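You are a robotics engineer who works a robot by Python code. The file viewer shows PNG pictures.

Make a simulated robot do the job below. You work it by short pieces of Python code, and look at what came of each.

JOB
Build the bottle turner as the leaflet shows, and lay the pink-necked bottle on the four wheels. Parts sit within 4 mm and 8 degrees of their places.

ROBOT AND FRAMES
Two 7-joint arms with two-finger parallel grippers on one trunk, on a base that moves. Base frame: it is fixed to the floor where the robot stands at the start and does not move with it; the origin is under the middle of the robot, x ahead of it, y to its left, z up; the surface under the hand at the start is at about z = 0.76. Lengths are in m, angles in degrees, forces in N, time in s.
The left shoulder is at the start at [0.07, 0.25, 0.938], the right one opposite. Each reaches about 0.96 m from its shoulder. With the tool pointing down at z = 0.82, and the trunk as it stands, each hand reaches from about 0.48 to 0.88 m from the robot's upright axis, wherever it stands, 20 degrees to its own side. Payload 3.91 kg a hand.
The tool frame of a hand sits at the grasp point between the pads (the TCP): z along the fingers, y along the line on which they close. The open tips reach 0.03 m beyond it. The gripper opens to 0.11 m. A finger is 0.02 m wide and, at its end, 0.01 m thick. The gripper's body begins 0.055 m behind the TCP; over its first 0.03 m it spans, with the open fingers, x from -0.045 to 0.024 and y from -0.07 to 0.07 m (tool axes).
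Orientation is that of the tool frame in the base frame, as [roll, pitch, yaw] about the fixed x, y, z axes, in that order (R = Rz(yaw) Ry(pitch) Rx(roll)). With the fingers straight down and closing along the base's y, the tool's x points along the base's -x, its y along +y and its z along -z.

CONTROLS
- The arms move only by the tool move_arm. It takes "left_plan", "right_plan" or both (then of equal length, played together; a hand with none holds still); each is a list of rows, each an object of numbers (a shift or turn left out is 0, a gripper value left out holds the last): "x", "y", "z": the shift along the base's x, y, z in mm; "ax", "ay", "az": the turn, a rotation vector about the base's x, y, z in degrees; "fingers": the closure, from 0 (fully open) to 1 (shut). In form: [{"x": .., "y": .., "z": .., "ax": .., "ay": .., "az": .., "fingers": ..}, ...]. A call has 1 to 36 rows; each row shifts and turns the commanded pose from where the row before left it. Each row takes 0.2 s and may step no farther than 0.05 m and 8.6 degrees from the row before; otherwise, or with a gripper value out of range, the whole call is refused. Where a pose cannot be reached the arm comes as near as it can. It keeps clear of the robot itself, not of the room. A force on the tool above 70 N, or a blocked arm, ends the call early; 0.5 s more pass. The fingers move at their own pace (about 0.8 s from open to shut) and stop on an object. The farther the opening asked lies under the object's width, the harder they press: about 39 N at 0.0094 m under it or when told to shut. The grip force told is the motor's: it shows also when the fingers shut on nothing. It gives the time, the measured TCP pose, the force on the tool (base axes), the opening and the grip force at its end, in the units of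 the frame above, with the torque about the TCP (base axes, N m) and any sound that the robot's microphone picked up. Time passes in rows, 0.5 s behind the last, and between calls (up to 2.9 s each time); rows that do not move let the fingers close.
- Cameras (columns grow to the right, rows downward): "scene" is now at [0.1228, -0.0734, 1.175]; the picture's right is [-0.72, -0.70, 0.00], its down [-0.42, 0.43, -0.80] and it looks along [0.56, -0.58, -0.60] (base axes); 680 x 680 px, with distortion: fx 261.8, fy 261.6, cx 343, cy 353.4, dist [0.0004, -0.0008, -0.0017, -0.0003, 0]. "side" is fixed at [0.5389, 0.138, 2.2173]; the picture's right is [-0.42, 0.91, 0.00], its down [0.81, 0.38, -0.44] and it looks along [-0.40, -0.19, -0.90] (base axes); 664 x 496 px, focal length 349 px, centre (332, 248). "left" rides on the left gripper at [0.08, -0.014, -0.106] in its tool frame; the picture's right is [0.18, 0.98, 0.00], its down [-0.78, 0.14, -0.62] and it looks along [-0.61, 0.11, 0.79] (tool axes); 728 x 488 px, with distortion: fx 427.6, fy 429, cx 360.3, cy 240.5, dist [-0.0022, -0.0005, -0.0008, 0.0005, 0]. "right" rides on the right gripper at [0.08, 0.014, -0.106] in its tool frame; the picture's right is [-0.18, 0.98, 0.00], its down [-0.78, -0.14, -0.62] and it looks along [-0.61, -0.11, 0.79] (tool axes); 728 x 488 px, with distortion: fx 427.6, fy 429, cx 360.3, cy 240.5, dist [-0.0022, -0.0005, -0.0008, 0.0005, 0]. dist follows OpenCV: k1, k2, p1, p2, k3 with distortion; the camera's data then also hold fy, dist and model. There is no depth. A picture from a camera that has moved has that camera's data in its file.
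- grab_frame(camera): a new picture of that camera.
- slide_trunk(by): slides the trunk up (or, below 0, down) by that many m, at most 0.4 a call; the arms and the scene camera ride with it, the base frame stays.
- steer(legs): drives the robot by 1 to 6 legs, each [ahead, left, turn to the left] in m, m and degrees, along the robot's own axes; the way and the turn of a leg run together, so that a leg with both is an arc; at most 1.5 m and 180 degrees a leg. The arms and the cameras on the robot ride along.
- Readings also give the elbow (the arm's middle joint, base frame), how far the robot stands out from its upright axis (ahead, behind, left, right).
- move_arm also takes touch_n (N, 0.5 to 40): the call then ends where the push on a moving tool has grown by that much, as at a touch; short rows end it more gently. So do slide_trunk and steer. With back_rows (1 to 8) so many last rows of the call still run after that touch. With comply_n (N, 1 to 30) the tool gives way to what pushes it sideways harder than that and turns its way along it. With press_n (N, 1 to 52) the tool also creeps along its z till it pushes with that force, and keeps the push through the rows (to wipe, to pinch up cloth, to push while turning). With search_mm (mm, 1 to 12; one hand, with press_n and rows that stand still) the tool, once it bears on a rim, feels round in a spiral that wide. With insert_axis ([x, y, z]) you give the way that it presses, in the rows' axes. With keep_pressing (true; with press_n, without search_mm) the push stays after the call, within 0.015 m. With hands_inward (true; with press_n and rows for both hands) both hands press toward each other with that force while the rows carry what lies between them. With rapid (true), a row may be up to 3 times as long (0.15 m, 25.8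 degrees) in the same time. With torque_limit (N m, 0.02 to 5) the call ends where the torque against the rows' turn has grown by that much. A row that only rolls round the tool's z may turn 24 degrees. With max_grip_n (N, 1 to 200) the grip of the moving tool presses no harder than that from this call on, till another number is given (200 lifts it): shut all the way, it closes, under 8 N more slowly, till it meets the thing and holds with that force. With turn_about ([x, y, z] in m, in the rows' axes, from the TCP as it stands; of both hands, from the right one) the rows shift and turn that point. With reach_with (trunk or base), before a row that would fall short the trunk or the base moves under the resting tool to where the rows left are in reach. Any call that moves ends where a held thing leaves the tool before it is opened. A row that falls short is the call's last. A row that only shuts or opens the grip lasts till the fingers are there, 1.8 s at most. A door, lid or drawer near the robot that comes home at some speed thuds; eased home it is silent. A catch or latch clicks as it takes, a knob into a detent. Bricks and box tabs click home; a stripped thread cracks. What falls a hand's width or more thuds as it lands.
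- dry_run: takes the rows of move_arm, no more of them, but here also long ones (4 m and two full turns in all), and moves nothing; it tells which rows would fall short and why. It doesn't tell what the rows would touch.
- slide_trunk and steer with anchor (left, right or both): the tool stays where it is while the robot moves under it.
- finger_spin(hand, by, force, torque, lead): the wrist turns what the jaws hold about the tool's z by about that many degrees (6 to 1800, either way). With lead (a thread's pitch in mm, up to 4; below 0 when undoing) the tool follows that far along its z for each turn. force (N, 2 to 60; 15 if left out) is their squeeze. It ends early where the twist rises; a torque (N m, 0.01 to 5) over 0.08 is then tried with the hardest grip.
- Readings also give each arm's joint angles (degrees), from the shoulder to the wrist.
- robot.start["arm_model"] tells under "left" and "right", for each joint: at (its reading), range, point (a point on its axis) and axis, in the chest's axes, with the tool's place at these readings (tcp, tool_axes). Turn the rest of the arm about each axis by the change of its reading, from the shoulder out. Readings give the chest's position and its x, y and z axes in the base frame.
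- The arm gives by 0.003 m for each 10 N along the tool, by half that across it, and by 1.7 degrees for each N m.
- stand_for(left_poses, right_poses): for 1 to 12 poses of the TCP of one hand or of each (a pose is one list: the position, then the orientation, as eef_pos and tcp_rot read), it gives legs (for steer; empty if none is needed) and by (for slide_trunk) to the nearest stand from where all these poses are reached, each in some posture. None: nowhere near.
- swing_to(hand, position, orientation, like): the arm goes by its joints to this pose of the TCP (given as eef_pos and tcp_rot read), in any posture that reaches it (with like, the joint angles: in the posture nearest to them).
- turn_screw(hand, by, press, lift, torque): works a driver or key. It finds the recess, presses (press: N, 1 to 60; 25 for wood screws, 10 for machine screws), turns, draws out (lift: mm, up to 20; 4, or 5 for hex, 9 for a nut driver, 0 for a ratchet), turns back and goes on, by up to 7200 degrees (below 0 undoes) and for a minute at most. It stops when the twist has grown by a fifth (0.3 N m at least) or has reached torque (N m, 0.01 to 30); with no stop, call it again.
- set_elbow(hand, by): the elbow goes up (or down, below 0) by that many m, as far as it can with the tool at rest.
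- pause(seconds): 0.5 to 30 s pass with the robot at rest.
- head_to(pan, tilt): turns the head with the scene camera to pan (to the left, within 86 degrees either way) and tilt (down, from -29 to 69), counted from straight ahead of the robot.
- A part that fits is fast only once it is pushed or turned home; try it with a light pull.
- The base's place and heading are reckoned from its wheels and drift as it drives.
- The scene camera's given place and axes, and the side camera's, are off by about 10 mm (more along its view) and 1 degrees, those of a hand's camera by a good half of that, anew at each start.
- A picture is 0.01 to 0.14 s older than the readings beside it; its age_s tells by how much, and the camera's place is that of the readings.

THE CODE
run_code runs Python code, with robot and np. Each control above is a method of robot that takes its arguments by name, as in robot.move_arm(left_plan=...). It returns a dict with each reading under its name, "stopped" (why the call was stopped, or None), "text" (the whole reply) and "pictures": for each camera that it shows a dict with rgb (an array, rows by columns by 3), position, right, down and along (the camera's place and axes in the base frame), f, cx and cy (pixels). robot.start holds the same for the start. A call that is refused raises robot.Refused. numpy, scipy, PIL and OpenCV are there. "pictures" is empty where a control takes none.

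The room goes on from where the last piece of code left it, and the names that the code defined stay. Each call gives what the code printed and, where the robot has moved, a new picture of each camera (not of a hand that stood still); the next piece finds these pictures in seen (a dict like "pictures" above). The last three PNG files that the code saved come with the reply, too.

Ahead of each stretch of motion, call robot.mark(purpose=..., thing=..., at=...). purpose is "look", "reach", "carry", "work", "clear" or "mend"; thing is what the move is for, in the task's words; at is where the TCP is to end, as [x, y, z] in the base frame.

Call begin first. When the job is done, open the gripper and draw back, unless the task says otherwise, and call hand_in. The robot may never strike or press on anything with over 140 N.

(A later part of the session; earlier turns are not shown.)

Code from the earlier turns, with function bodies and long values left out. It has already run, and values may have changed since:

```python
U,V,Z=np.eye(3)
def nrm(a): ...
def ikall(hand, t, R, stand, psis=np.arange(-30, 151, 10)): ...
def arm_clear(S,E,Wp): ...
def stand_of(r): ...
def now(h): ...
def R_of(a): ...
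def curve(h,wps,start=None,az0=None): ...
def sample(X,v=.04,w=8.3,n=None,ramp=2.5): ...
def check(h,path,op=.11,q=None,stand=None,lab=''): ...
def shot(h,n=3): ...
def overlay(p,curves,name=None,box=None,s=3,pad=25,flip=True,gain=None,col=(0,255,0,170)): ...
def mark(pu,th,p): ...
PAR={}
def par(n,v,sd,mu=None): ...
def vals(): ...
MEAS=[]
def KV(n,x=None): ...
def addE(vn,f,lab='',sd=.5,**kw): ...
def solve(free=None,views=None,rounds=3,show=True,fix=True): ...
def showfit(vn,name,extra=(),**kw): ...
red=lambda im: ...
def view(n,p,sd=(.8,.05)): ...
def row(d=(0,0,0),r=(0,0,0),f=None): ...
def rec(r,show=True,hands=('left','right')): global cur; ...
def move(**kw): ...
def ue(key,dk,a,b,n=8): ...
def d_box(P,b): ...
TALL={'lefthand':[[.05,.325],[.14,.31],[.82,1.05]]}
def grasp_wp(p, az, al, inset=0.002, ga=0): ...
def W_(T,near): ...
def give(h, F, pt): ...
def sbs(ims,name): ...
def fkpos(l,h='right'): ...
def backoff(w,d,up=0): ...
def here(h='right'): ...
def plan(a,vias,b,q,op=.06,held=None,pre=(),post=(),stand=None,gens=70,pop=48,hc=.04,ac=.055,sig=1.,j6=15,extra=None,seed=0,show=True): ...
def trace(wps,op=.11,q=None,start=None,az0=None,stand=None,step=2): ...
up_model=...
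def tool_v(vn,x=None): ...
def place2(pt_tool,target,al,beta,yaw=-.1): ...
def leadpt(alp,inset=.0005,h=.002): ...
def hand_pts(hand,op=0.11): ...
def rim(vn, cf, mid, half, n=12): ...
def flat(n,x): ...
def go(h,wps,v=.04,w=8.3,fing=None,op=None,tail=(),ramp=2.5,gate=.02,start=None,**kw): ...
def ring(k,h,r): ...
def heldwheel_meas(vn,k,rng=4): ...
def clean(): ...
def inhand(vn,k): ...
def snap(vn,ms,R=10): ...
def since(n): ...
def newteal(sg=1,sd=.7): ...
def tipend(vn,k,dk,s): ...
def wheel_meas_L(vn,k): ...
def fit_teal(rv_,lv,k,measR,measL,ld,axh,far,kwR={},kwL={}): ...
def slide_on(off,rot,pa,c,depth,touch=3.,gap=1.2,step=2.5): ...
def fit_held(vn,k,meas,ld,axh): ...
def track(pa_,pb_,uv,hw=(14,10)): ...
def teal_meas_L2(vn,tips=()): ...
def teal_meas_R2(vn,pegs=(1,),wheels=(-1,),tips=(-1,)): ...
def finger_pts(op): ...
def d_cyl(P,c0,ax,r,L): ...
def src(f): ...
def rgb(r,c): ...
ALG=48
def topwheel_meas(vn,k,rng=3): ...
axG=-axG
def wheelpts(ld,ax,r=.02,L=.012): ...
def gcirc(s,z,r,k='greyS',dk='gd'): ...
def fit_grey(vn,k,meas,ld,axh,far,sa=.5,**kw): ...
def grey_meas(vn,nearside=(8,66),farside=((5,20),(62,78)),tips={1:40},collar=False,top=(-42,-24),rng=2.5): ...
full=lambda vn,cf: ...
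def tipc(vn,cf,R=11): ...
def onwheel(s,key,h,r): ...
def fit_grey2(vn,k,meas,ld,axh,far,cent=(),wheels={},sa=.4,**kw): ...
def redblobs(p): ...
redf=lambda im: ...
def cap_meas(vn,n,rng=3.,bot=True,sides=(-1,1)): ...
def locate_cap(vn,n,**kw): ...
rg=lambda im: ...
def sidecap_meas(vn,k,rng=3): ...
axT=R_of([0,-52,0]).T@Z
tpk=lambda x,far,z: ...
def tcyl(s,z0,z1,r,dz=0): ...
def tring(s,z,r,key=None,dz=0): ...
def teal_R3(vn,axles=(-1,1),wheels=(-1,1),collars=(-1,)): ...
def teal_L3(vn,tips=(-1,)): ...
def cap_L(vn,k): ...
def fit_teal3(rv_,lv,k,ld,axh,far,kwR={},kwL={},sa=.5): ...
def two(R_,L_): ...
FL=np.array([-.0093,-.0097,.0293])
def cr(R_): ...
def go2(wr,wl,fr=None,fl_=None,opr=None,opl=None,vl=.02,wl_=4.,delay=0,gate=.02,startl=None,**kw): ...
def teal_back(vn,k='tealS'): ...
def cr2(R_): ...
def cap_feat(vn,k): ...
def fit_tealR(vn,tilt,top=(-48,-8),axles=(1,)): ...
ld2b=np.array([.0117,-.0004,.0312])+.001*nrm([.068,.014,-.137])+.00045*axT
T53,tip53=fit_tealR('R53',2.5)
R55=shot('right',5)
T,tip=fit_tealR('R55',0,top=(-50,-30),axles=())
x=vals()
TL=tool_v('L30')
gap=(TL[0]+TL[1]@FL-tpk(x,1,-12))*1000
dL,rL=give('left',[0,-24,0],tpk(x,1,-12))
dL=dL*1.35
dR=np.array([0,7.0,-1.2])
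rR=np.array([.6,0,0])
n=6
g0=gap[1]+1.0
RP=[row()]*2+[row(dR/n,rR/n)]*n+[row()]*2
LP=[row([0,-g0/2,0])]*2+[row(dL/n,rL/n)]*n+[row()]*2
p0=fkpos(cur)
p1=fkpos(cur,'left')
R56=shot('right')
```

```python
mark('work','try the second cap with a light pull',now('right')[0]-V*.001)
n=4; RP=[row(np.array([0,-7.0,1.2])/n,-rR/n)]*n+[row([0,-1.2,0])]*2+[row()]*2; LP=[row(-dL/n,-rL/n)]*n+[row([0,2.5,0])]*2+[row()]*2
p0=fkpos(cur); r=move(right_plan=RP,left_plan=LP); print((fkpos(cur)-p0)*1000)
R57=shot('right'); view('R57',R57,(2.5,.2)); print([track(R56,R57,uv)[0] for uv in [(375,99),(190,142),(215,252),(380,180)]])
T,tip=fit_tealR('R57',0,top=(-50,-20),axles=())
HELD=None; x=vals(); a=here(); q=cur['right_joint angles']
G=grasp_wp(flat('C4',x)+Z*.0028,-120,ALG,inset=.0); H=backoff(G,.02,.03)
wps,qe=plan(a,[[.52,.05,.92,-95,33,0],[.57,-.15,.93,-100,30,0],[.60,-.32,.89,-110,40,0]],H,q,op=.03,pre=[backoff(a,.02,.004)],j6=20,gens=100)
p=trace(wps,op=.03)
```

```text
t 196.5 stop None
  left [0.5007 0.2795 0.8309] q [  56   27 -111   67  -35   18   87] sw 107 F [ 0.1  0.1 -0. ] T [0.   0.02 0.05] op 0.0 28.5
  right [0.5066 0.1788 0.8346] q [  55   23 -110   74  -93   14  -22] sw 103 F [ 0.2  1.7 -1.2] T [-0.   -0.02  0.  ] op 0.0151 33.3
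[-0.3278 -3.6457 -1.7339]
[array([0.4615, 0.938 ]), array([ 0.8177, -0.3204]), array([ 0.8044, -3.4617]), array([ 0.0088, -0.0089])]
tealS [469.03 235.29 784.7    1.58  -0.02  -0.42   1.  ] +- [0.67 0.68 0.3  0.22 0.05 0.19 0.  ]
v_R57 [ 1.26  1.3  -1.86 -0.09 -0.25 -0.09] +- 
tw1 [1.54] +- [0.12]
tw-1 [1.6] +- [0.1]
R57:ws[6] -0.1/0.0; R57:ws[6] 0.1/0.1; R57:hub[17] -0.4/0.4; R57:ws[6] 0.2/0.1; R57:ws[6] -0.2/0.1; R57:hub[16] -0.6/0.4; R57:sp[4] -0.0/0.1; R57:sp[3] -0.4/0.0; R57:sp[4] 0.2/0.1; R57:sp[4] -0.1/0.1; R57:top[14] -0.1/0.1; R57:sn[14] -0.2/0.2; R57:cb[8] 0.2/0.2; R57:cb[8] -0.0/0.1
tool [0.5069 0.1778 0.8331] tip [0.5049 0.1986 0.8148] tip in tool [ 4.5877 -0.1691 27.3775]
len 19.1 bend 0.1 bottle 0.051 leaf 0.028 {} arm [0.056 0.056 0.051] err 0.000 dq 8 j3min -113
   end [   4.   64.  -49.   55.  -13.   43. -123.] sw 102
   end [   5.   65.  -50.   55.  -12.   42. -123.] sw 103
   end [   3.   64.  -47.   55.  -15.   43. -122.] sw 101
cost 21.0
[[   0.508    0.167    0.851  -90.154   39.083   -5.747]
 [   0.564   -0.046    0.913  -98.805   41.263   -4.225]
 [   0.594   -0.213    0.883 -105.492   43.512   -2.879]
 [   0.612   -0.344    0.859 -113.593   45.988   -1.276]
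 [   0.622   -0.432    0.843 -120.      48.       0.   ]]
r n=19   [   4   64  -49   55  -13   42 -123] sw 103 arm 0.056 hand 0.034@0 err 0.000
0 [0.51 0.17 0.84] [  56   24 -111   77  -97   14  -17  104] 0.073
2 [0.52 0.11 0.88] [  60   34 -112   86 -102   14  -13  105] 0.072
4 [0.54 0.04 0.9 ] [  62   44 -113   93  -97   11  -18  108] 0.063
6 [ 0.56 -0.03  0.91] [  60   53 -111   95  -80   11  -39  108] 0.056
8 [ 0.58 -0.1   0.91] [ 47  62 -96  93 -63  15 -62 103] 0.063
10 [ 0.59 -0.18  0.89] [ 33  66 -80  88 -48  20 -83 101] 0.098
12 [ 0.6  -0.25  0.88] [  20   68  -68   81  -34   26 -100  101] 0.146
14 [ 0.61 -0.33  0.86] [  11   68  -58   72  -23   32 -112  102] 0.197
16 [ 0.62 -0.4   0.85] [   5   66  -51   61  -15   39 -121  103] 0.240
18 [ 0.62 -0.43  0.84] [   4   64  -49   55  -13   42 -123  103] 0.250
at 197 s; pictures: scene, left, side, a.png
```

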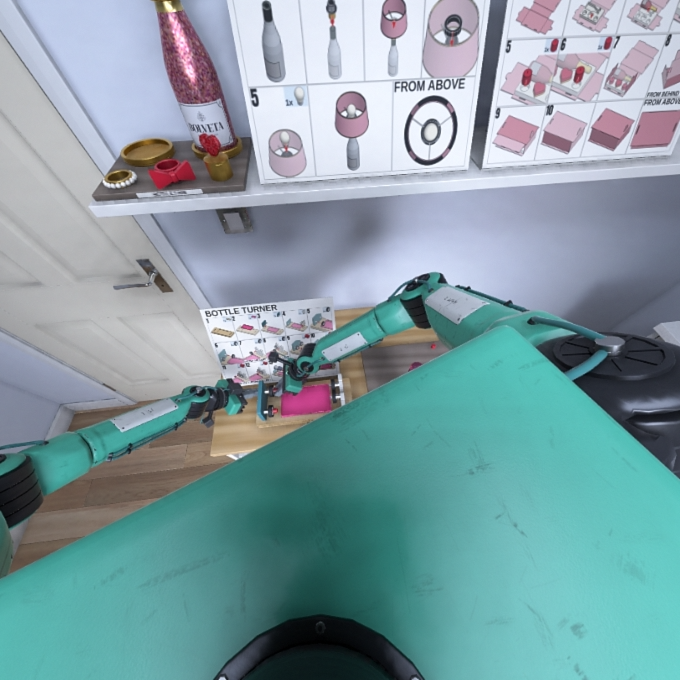

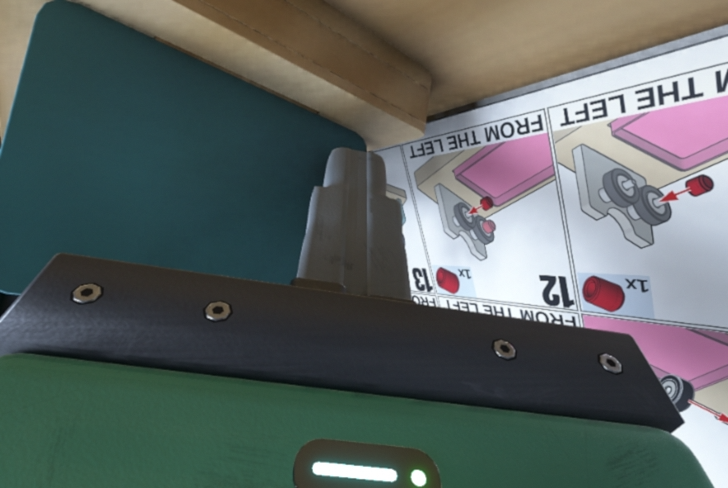

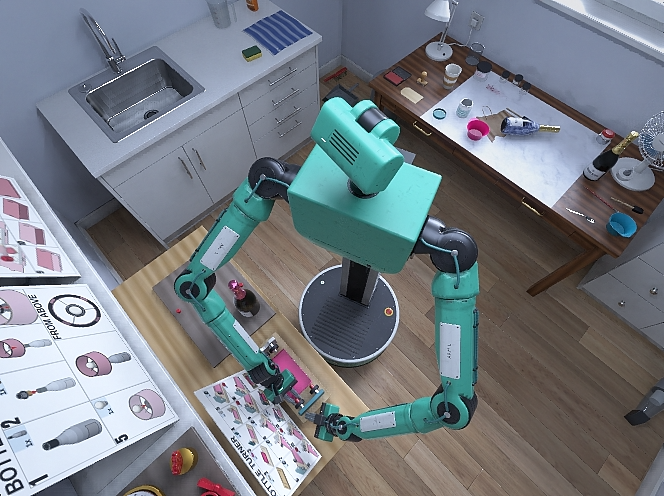

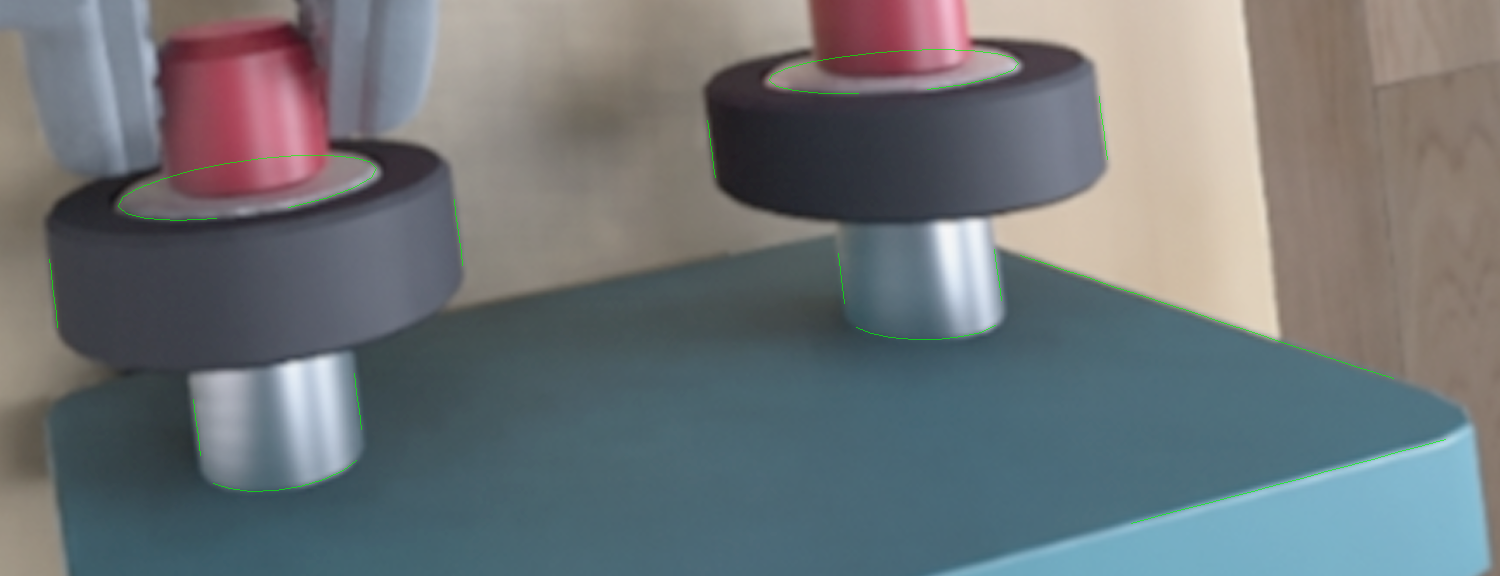

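```python
def robust(p,sws=(80,90,100,120)):
    s=stand_of(cur); out=[]
    for sw in sws:
        m=1
        for t,R in p:
            o=ikall('right',t,R,s,psis=[sw])
            if o: m=min(m,arm_clear(*o[0][2:]))
        out.append((sw,round(float(m),3)))
    print(out)
robust(p[3:])
FLow=np.array([.0096,0,.0297]); R=R_of([-18,-45,0]); wL=np.r_[np.array([.414,.2655,.7847+.006])-R@FLow,-18,-45,0]; aL=W_(now('left'),-58); print(aL,wL)
wl=[np.r_[.45,.284,.828,-42,-45,0],wL]; pl=sample(curve('left',wl),v=.02,w=4.); check('left',pl,0.)
HPL=np.vstack([hand_pts('left',0.)[hand_pts('left',0.)[:,2]<-.03],finger_pts(0.)]); print([round(float(d_box(HPL@R.T+t,TALL['teal']).min()),3) for t,R in pl])
```

```text
[(80, 0.011), (90, 0.035), (100, 0.049), (120, 0.063)]
[  0.5003   0.2787   0.8297 -57.7023 -44.7693  -0.173 ] [  0.4005   0.2699   0.8185 -18.     -45.       0.    ]
l n=12   [  48   34 -116   91  -25  -33   98] sw 106 arm 0.169 hand 0.064@0 err 0.000
[0.002, 0.003, 0.005, 0.007, 0.009, 0.01, 0.01, 0.01, 0.009, 0.007, 0.005, 0.004, 0.003]
at 197 s; pictures: none, as the robot has not moved
```

```python
ex6=lambda QS: .15*np.maximum(np.minimum(22,QS[:,:1,5]+np.arange(QS.shape[1])*1.2)-QS[:,:,5],0).max(1)
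wps,qe=plan(a,[[.54,.0,.92,-95,30,-3],[.585,-.17,.90,-100,33,0],[.61,-.33,.87,-112,43,0]],H,q,op=.03,pre=[backoff(a,.02,.004)],j6=20,gens=100,ac=.068,extra=ex6,sig=.6)
p=trace(wps,op=.03); robust(p[3:])
```

```text
len 19.2 bend 0.0 bottle 0.058 leaf 0.028 {} arm [0.066 0.072 0.051] err 0.000 dq 7 j3min -112
   end [   9.   66.  -58.   55.   -6.   42. -126.] sw 108
   end [  10.   66.  -60.   55.   -4.   42. -127.] sw 109
   end [   7.   65.  -55.   55.   -8.   42. -125.] sw 106
cost 29.4
[[   0.508    0.167    0.851  -90.154   39.083   -5.747]
 [   0.55     0.007    0.92   -90.163   39.074   -5.755]
 [   0.589   -0.195    0.89   -97.253   41.181   -4.354]
 [   0.607   -0.32     0.866 -107.406   44.161   -2.39 ]
 [   0.622   -0.432    0.843 -120.      48.       0.   ]]
r n=19   [   9   66  -59   55   -5   42 -127] sw 108 arm 0.070 hand 0.034@0 err 0.000
0 [0.51 0.17 0.84] [  56   24 -111   77  -97   14  -17  104] 0.073
2 [0.52 0.12 0.89] [  61   34 -112   87  -98   15  -17  106] 0.078
4 [0.54 0.05 0.91] [  63   44 -112   93  -85   16  -32  106] 0.077
6 [ 0.56 -0.03  0.92] [  58   53 -105   93  -72   21  -52  104] 0.070
8 [ 0.57 -0.1   0.91] [ 50  60 -96  91 -61  24 -69 102] 0.078
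10 [ 0.59 -0.18  0.89] [ 40  65 -87  86 -48  27 -86 103] 0.108
12 [ 0.6  -0.25  0.88] [  30   68  -78   79  -35   30 -101  104] 0.154
14 [ 0.61 -0.33  0.86] [  19   69  -69   71  -21   34 -114  106] 0.201
16 [ 0.62 -0.4   0.85] [  11   67  -61   60   -9   40 -124  108] 0.231
18 [ 0.62 -0.43  0.84] [   9   66  -59   55   -5   42 -127  108] 0.242
[(80, 0.017), (90, 0.042), (100, 0.066), (120, 0.059)]
at 197 s; pictures: none, as the robot has not moved
```

```python
mark('clear','second cap',wps[0]); r=move(right_plan=[row(f=.727)])
mark('reach','third cap',G); r=go2(wps,wl,opr=.03)
R58=shot('right'); view('R58',R58,(2.5,.2)); L33=shot('left'); view('L33',L33,(2.5,.2)); locate_cap('R58','C4')
```

```text
t 197.4 stop None
  right [0.5071 0.1794 0.8343] q [  55   23 -110   74  -93   14  -23] sw 102 F [ 0.1  0.3 -0.1] T [-0.02  0.02  0.  ] op 0.0298 0.0
r n=19   [   9   66  -59   55   -5   42 -127] sw 108 arm 0.070 hand 0.034@0 err 0.000
l n=12   [  48   34 -116   91  -25  -33   98] sw 106 arm 0.169 hand 0.064@0 err 0.000
t 202.4 stop None
  left [0.3999 0.2698 0.8191] q [  48   35 -114   91  -25  -32   98] sw 105 F [ 0.5  0.2 -0.4] T [-0.03  0.01 -0.01] op 0.0 29.0
  right [ 0.6206 -0.4326  0.8438] q [   8   66  -56   56   -8   41 -125] sw 106 F [ 0.4 -0.2  0.2] T [ 0.05 -0.04 -0.02] op 0.0298 0.1
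  at [ 0.6207 -0.4332  0.8425] [-120.19   48.05    0.27] off mm [-1.5 -0.9 -0.7]
  at [0.3998 0.2706 0.8185] [-18.   -45.09   0.04] off mm [-0.7  0.7  0. ]
v_R58 [-0.19 -1.75  0.71  0.05 -0.02 -0.  ] +- 
R58:C4tn[7] 0.3/0.1; R58:C4cf[10] 0.1/0.1; R58:C4b[8] 0.0/0.9; R58:C4s[5] 0.3/0.1; R58:C4s[5] -0.2/0.1
[ 0.6217 -0.4315  0.8421] [ 0.6207 -0.4332  0.8425] [ 0.6212 -0.4324  0.848 ]
at 202 s; pictures: scene, right, left, side, a.png
```

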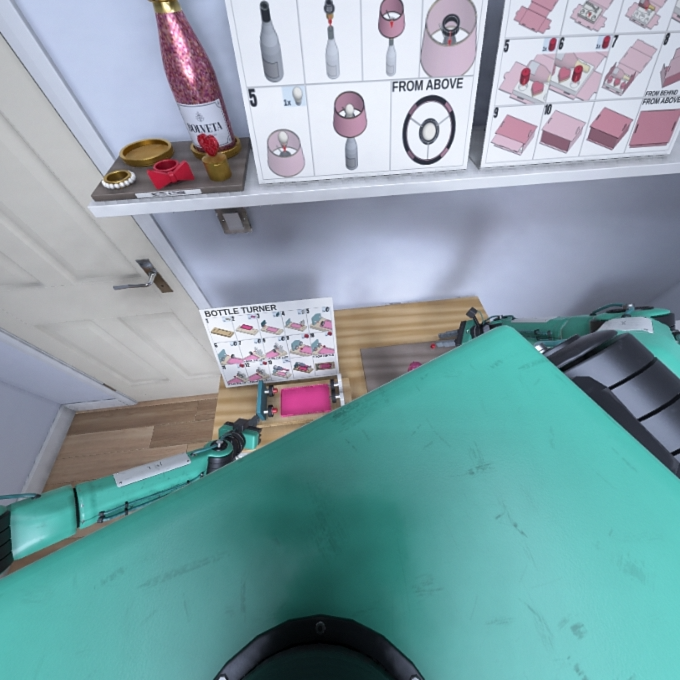

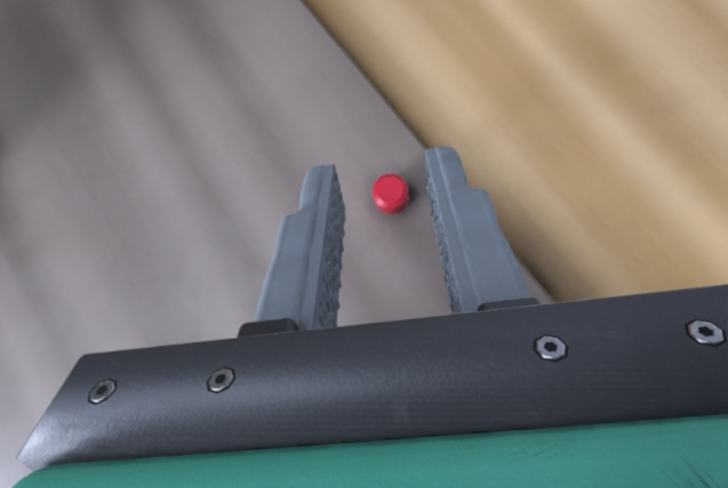

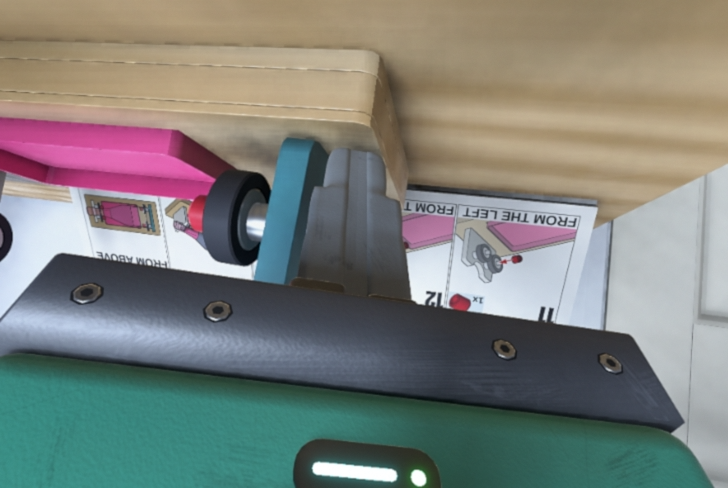

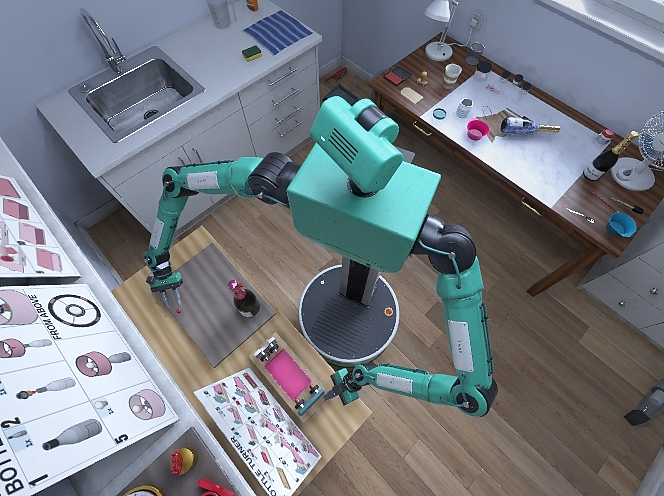

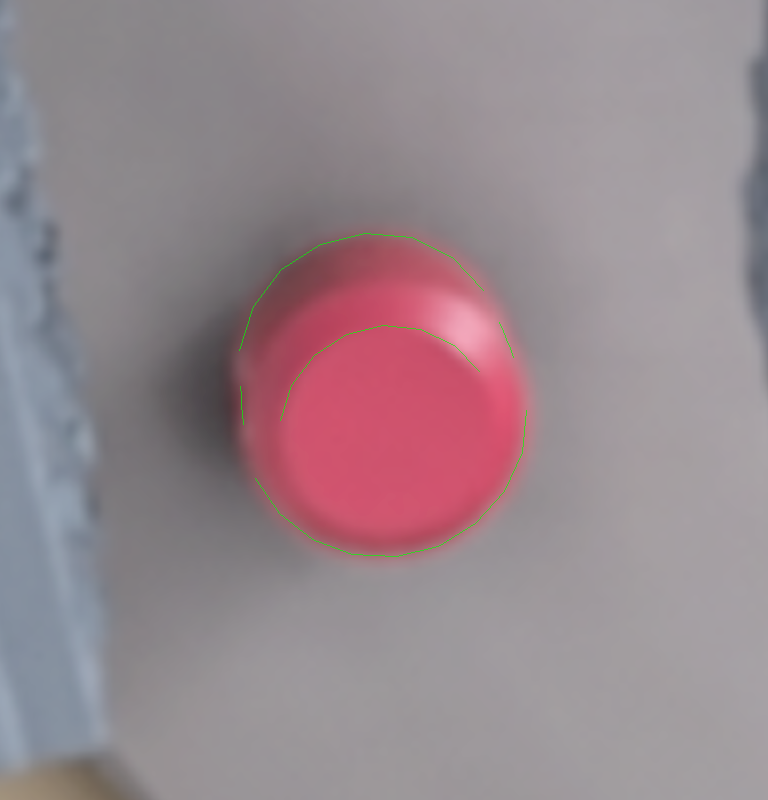

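```python
x=vals(); G=grasp_wp(flat('C4',x)+Z*.0027,-120,ALG,inset=.0)
r=go('right',[G],v=.018,start=tool_v('R58'),tail=[dict(fingers=1.0)],max_grip_n=35)
R59=shot('right',5); view('R59',R59,(2.5,.2))
def topcap_meas(vn,k,rng=3):
    n=len(MEAS); addE(vn,rim(vn,ring(k,12.4,7.9),180,60,12),'cf',rng=rng,sd=.4); addE(vn,rim(vn,ring(k,14.3,6),0,120,14),'tn',rng=1.5,sd=.5); addE(vn,rim(vn,ring(k,0,7.9),0,55,10),'b',rng=rng,sd=.6); return since(n)
ld5,ax5=fit_held('R59','c3',topcap_meas,leadpt(ALG,0,.0027),axG); print(leadpt(ALG,0,.0027),'corner',(np.array([-.0096,0,.0297])-ld5)@axG*1000)
showfit('R59','c.png',extra=[rim('R59',ring('c3',h,r_),0,180,30)(vals()) for h,r_ in ((0,7.9),(12.4,7.9),(14.3,6))],s=8,gain=.7)
TALL['lefthand']=[[0.2,0.43],[0.215,0.45],[0.8,1.05]]; TALL['tealp']=[[0.412,0.526],[0.192,0.234],[0.7,0.836]]; TALL['greyp']=[[0.426,0.510],[-0.022,0.016],[0.7,0.862]]
PAR['greyS'][0][1]=-22.2; x=vals()
HELD=wheelpts(ld5,axG,.008,.014); a=here(); q=cur['right_joint angles']
Hv=place2(leadpt(ALG,0,.0027),gcirc(-1,35.6+8,3)(x)[0]+Z*.016,ALG-90,0,yaw=.1); print(Hv)
wps,qe=plan(a,[[.60,-.27,.87,-100,35,0],[.56,-.08,.93,-85,15,0],[.52,.02,.92,-85,-15,0]],Hv,q,op=.016,held=HELD,pre=[a+np.r_[0,0,.02,0,0,0]],j6=20,gens=100,ac=.062)
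p=trace(wps,op=.016); robust(p)
```

```text
r n=5    [  12   57  -57   44  -10   45 -126] sw 102 arm 0.221 hand 0.197@4 err 0.000
t 204.5 stop None
  right [ 0.6301 -0.4212  0.8027] q [  12   58  -57   44  -12   46 -125] sw 102 F [0.1 0.3 1.1] T [0.03 0.   0.03] op 0.015 33.1
  at [ 0.6303 -0.4203  0.8008] [-119.74   47.79   -0.39] off mm [ 0.7 -0.8  1.1]
c3 [ 638.07 -405.91  770.65   -0.21   -0.12    0.  ] +- [0.09 0.17 0.56 0.32 0.33 0.4 ]
R59:cf[12] 0.0/0.1; R59:tn[14] 0.0/0.1; R59:b[10] 0.0/0.8
in hand (array([-0.0114, -0.0001,  0.0324]), array([ 0.7446, -0.0037, -0.6675]))
[-0.0116  0.      0.0315] corner 3.116966468922679
[  0.4892   0.0512   0.8732 -89.9    -42.       0.    ]
len 22.6 bend 0.3 bottle 0.065 leaf 0.056 {} arm [0.078 0.084 0.062] err 0.000 dq 9 j3min -119
   end [  63.    7. -119.   68. -104.   94.    4.] sw 111
   end [  59.    8. -113.   68. -110.   97.    3.] sw 104
   end [  66.    4. -126.   68.  -97.   89.    5.] sw 119
cost 23.1
[[   0.63    -0.42     0.821 -119.744   47.789   -0.389]
 [   0.611   -0.311    0.875 -109.708   31.689   -4.98 ]
 [   0.567   -0.099    0.927 -103.884   16.545   -5.68 ]
 [   0.53     0.016    0.919  -99.222    0.85    -4.435]
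 [   0.489    0.051    0.873  -89.9    -42.       0.   ]]
r n=20   [  63    6 -120   68 -103   93    4] sw 112 arm 0.069 hand 0.056@11 err 0.000
0 [ 0.63 -0.42  0.82] [  11   60  -57   48  -11   44 -125  103] 0.233
2 [ 0.62 -0.37  0.86] [  20   69  -69   67  -24   33 -107  107] 0.203
4 [ 0.61 -0.3   0.88] [ 39  71 -88  81 -53  27 -75 108] 0.163
6 [ 0.59 -0.22  0.9 ] [  53   68 -101   91  -79   27  -43  107] 0.117
8 [ 0.58 -0.15  0.92] [  60   62 -105   98  -98   33  -19  105] 0.089
10 [ 0.56 -0.07  0.93] [  63   53 -106   99 -108   44   -4  103] 0.092
12 [0.54 0.01 0.92] [  65   39 -108   96 -110   56    5  102] 0.080
14 [0.51 0.04 0.91] [  67   27 -111   89 -108   71    7  105] 0.069
16 [0.5  0.05 0.89] [  66   16 -116   79 -105   83    7  108] 0.081
18 [0.49 0.05 0.88] [  64    7 -120   69 -103   92    5  112] 0.107
[(80, 0.045), (90, 0.077), (100, 0.08), (120, 0.045)]
at 205 s; pictures: scene, right, side, c.png
```

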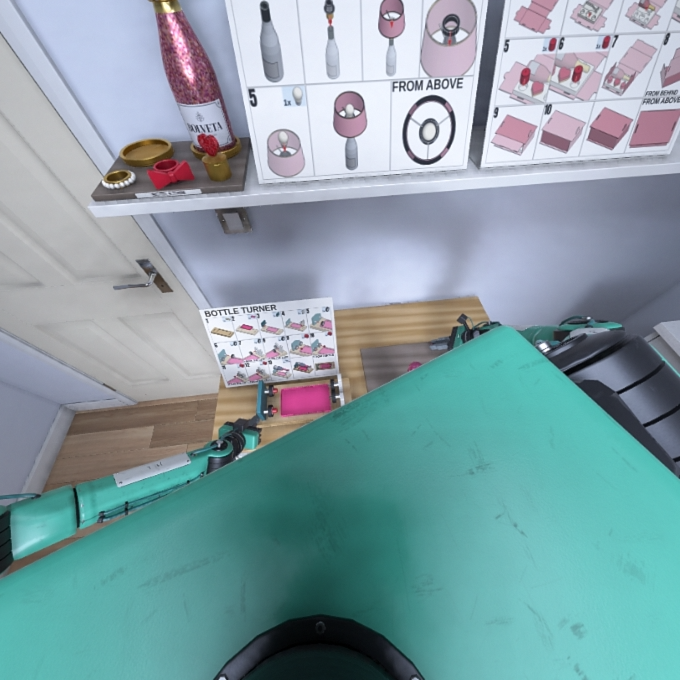

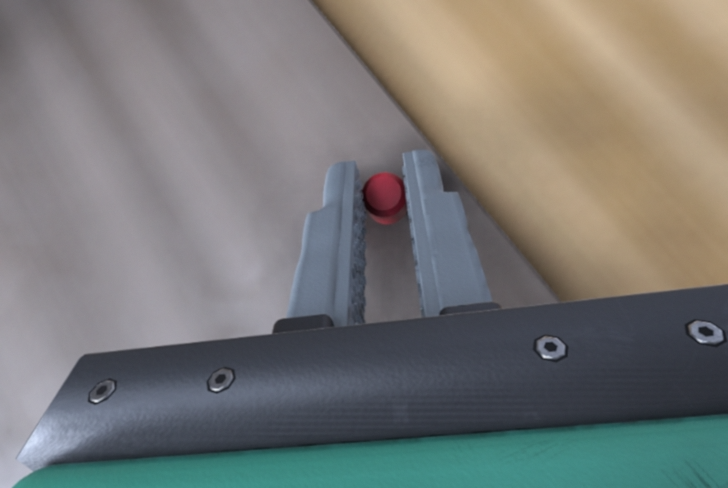

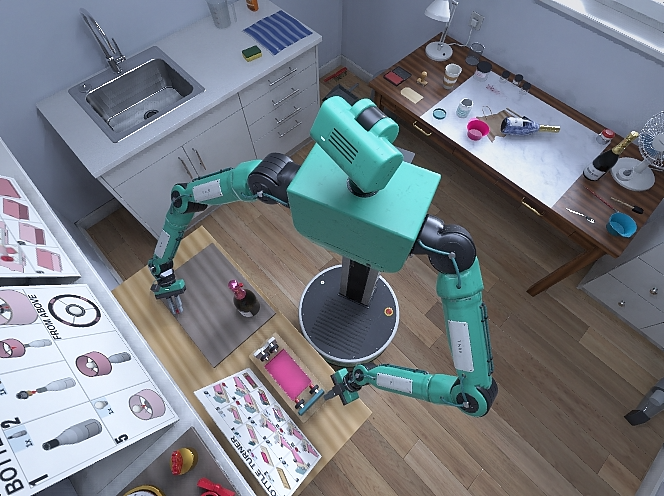

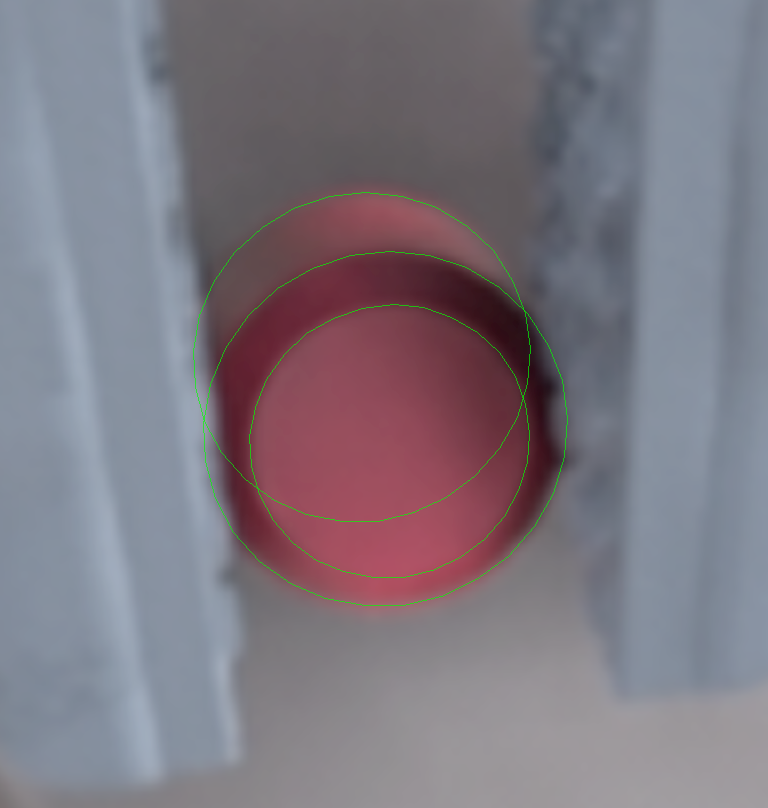

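```python
mark('carry','third cap onto the far grey axle',place2(ld5,gcirc(-1,26.2,3)(x)[0],ALG-90,0)); r=go('right',wps)
R60=shot('right',5); view('R60',R60,(2.5,.2))
overlay(KV('R60'),up_model(x,'greyS','gd'),'b.png',s=4,gain=.8,pad=40)
```

```text
r n=20   [  63    6 -120   68 -103   93    4] sw 112 arm 0.069 hand 0.056@11 err 0.000
t 209.4 stop None
  right [0.4896 0.0509 0.8742] q [  63    7 -120   68 -104   93    4] sw 112 F [0.6 1.1 0. ] T [-0.04 -0.01  0.01] op 0.0147 32.7
  at [0.4884 0.0501 0.8738] [-89.68 -41.95  -0.09] off mm [-0.8 -1.1  0.6]
at 209 s; pictures: scene, right, side, b.png
```

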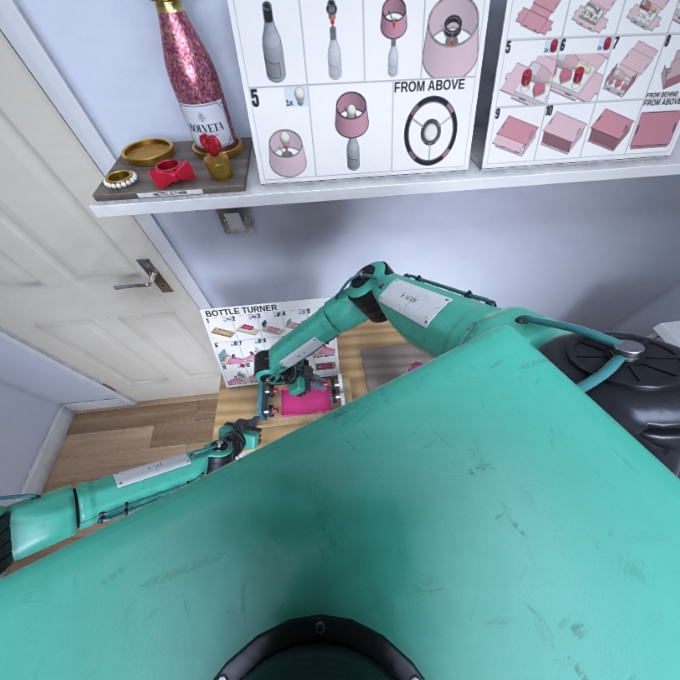

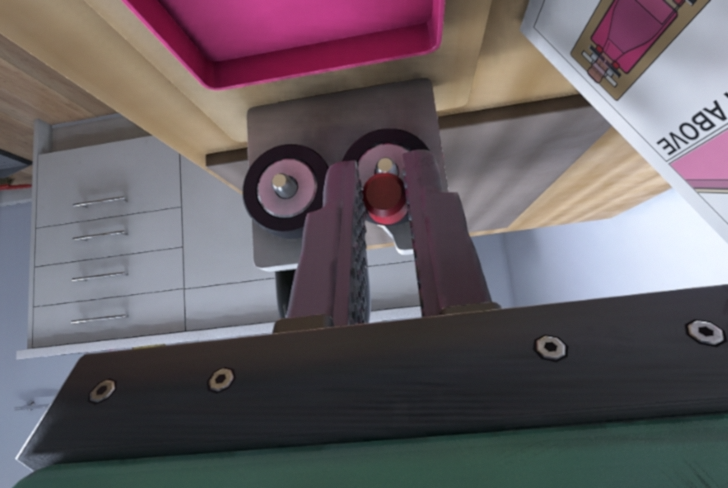

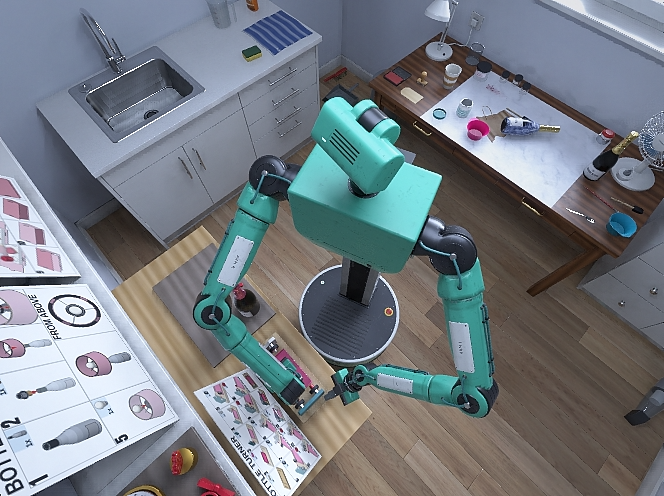

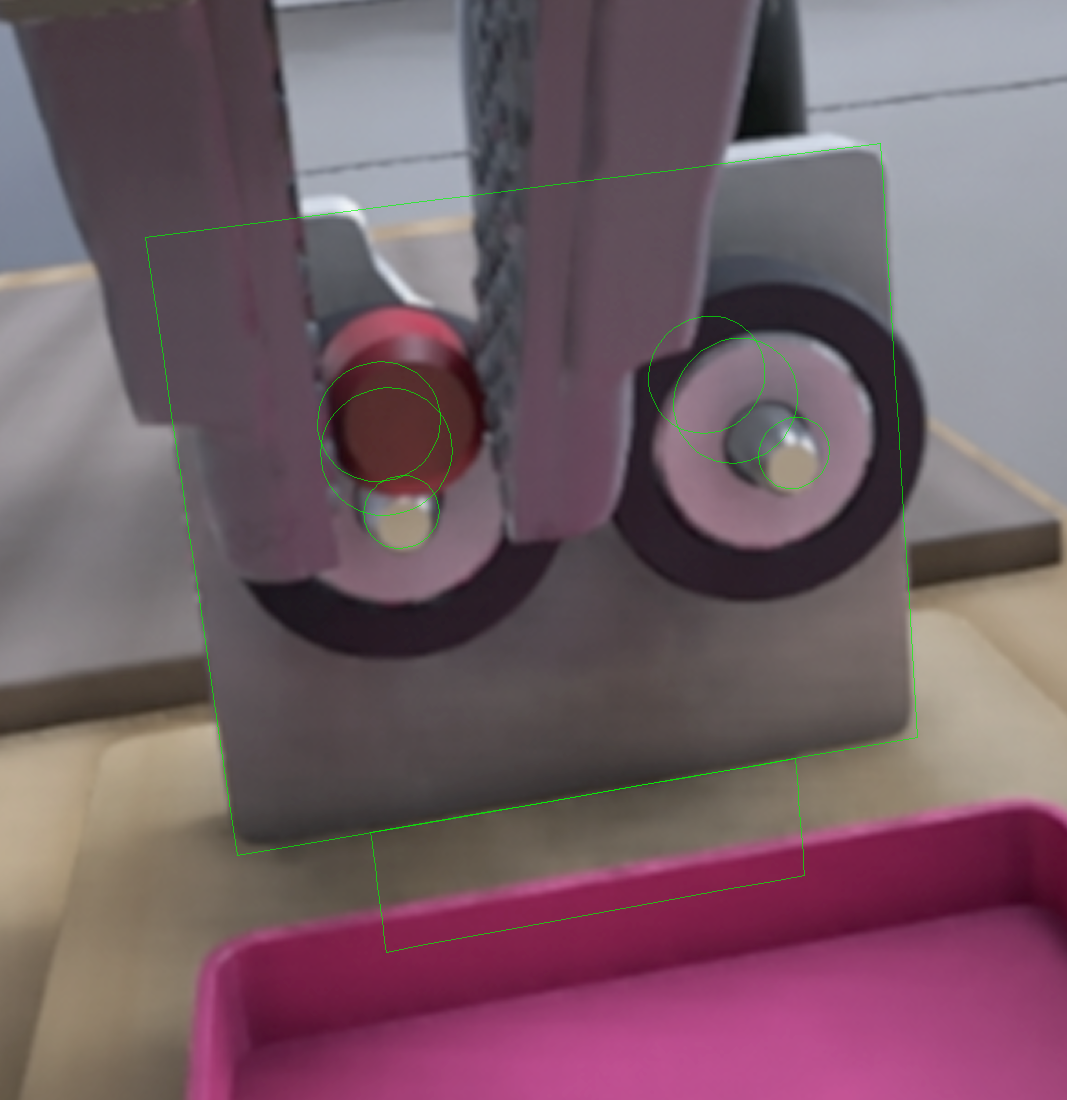

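```python
mark('work','hold the base board down',now('left')[0]-Z*.006)
p1=fkpos(cur,'left'); r=move(left_plan=[row([0,0,-2])]*2+[row()]*5,press_n=28,insert_axis=[0,0,-1],keep_pressing=True); print((fkpos(cur,'left')-p1)*1000)
R61=shot('right',5); view('R61',R61,(2.5,.2)); L34=shot('left'); view('L34',L34,(2.5,.2))
off,rot,pa,c=fit_grey2('R61','c3',topcap_meas,ld5,axG,1,cent=(1,-1),wheels={1:(180,80),-1:(172,30)},nearside=(6,28),farside=((5,30),),top=(30,42))
```

```text
t 211.0 stop None
  left [0.4024 0.27   0.8137] q [  46   34 -112   89  -28  -31   99] sw 103 F [-0.7  0.2 28.1] T [-0.13 -0.36  0.  ] op 0.0 28.8
  {'left_still pressing with': 28}
[ 2.8363 -3.1078 -3.8162]
1 [280.3228 179.1173] 6.820694543804853
-1 [386.5005 163.1368] 7.044903980364796
greyS [467.47 -22.33 784.72  -1.31  -0.     0.23  -1.  ] +- [0.65 0.66 0.1  0.22 0.05 0.2  0.  ]
v_R61 [-0.28  2.51 -1.25  0.16 -0.02 -0.05] +- 
wz1 [0.81] +- [0.21]
wz-1 [0.71] +- [0.22]
c3 [487.45  20.45 858.43  -0.36  -0.     0.06] +- [0.67 0.94 0.29 0.34 0.4  0.35]
R61:s1[7] -0.3/0.7; R61:s-1[8] 0.2/0.4; R61:bot[12] -0.0/0.2; R61:top[7] 1.2/0.1; R61:tc1[2] -0.1/0.5; R61:tc-1[2] 0.2/0.4; R61:wr1[16] 0.0/0.4; R61:wh1[14] -0.0/0.2; R61:wr-1[16] -0.1/0.3; R61:wh-1[14] 0.2/0.5; R61:cf[12] 0.0/0.3; R61:tn[12] -0.0/0.3; R61:b[10] -0.3/0.7
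TIP - PART [  1.8548  -5.7951 -17.7533] turn [-1.1444 -0.0062 -0.0698] peg axis [-0.004   0.9997 -0.0229] in hand (array([-0.0114, -0.0002,  0.0323]), array([ 0.7492, -0.001 , -0.6624]))
at 211 s; pictures: scene, left, side, a.png
```

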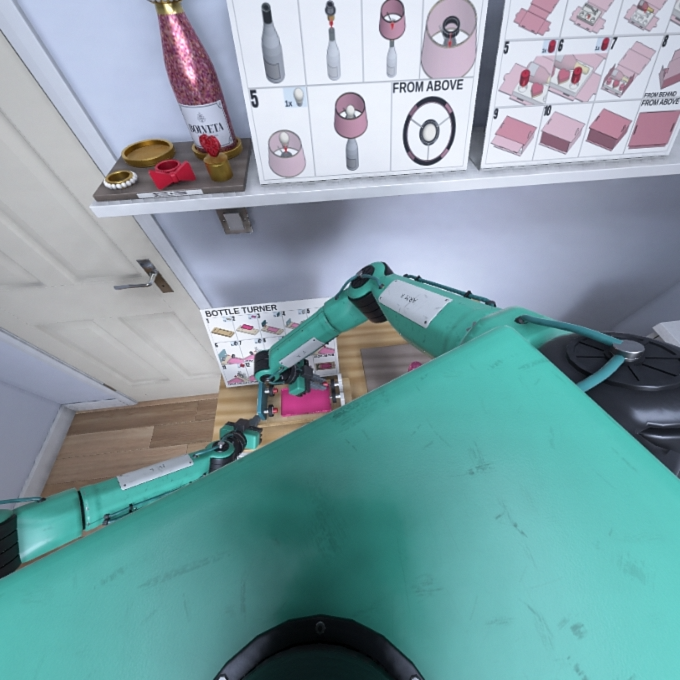

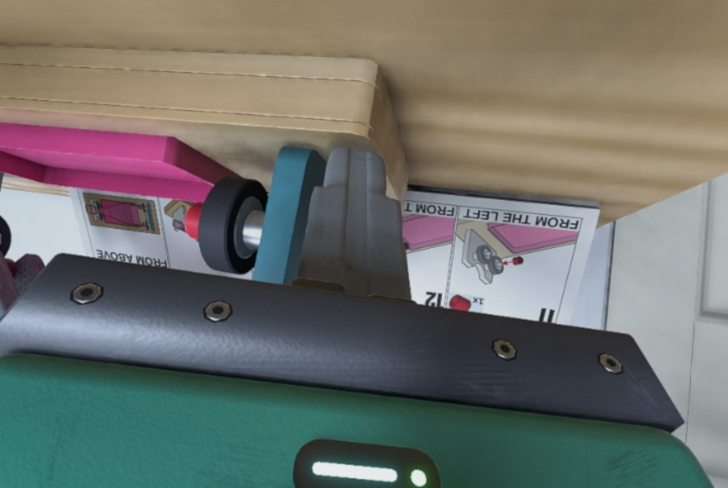

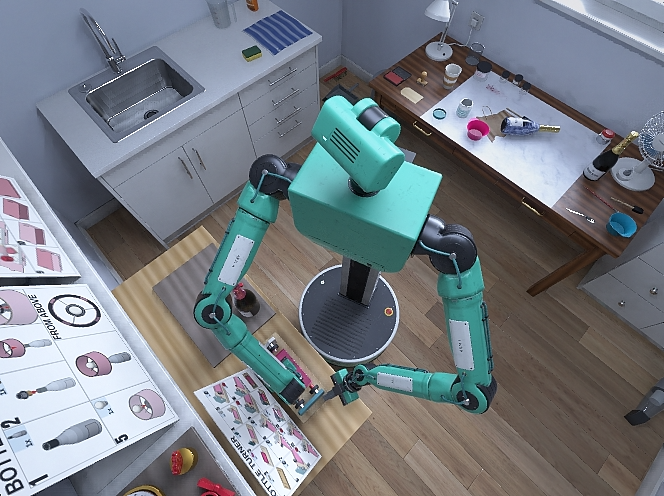

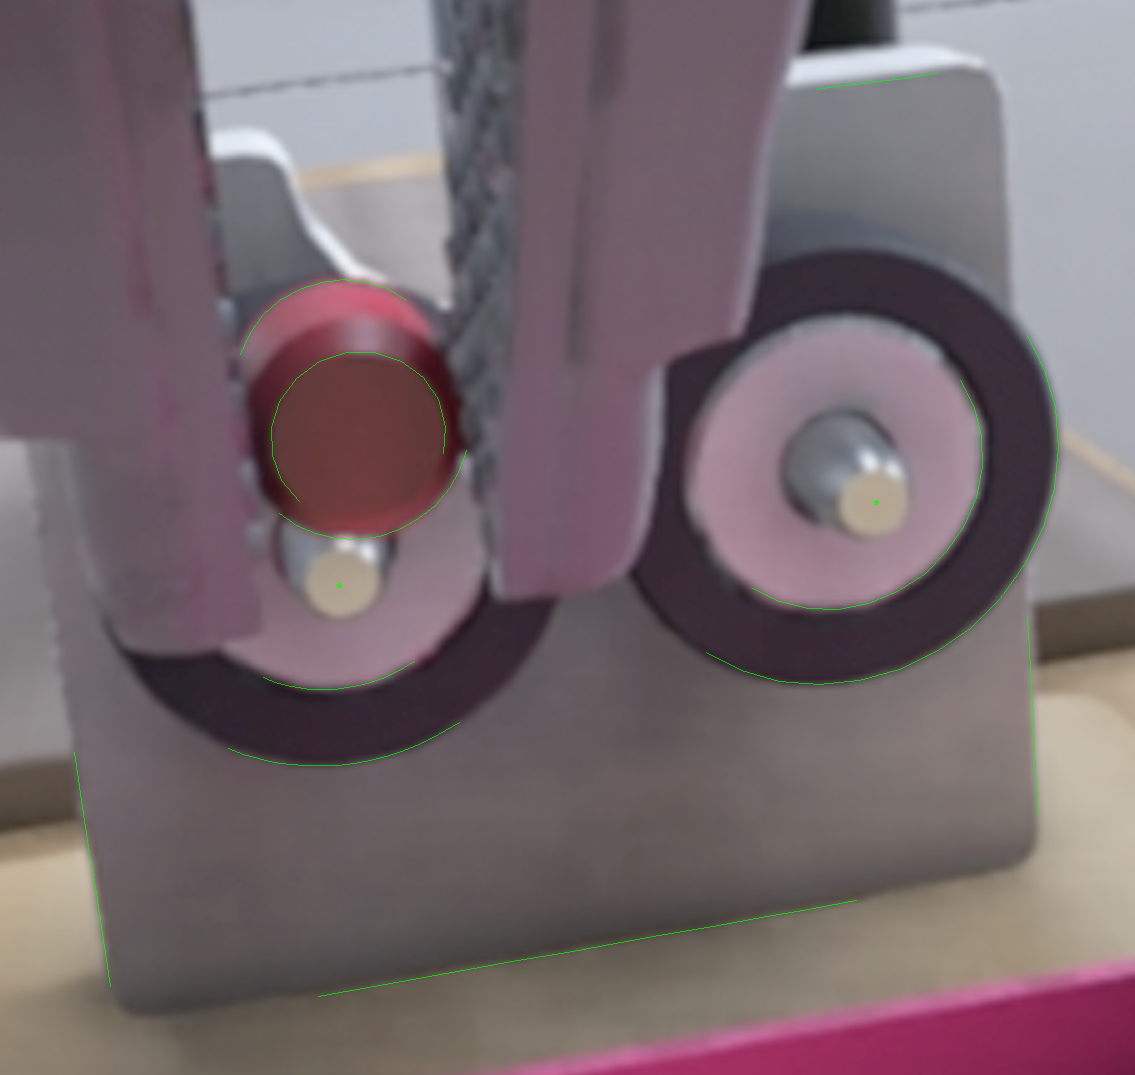

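```python
d=np.array([1.45,-2.5,-16.6]); p0=fkpos(cur)
mark('carry','third cap onto the far grey axle',place2(ld5,gcirc(-1,26.2,3)(vals())[0],ALG-90,0))
r=move(right_plan=[row(d*k) for k in (.3,.45,.25)]); print((fkpos(cur)-p0)*1000,d)
R62=shot('right',5); view('R62',R62,(2.5,.2))
off,rot,pa,c=fit_grey2('R62','c3',topcap_meas,ld5,axG,1,cent=(1,),wheels={1:(180,80),-1:(172,14)},nearside=(6,30),farside=((5,24),),top=(32,42))
```

```text
t 212.6 stop None
  right [0.4915 0.0467 0.8571] q [  62    6 -120   65 -104   92    3] sw 112 F [ 0.3 -0.4  0.7] T [0.03 0.   0.  ] op 0.0147 33.5
  {'left_still pressing with': 28}
[  3.0306  -4.139  -17.6205] [  1.45  -2.5  -16.6 ]
1 [274.9754 218.922 ] 7.32399480659832
greyS [467.64 -22.5  784.72  -2.02   0.02  -0.27  -1.  ] +- [0.65 0.66 0.1  0.23 0.05 0.22 0.  ]
v_R62 [-1.11  0.57 -0.78  0.15  0.08  0.31] +- 
wz1 [1.] +- [0.22]
wz-1 [0.37] +- [0.38]
c3 [490.1   18.53 841.18  -0.15  -0.     0.16] +- [0.67 0.91 0.28 0.32 0.4  0.35]
R62:s1[8] 0.2/0.6; R62:s-1[6] -0.4/0.4; R62:bot[12] -0.4/0.2; R62:top[7] 0.4/0.1; R62:tc1[2] -0.0/0.2; R62:wr1[16] 0.1/0.2; R62:wh1[14] -0.1/0.5; R62:wr-1[16] 0.0/0.3; R62:wh-1[2] -1.8/0.3; R62:cf[11] -0.0/0.4; R62:tn[13] 0.1/0.1; R62:b[10] -0.1/0.2
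TIP - PART [-0.2849 -3.5573 -0.9595] turn [-1.9439 -0.011  -0.5745] peg axis [ 0.0048  0.9994 -0.0353] in hand (array([-0.0106, -0.0001,  0.0314]), array([ 0.746 , -0.002 , -0.6659]))
at 213 s; pictures: scene, right, side, a.png
```

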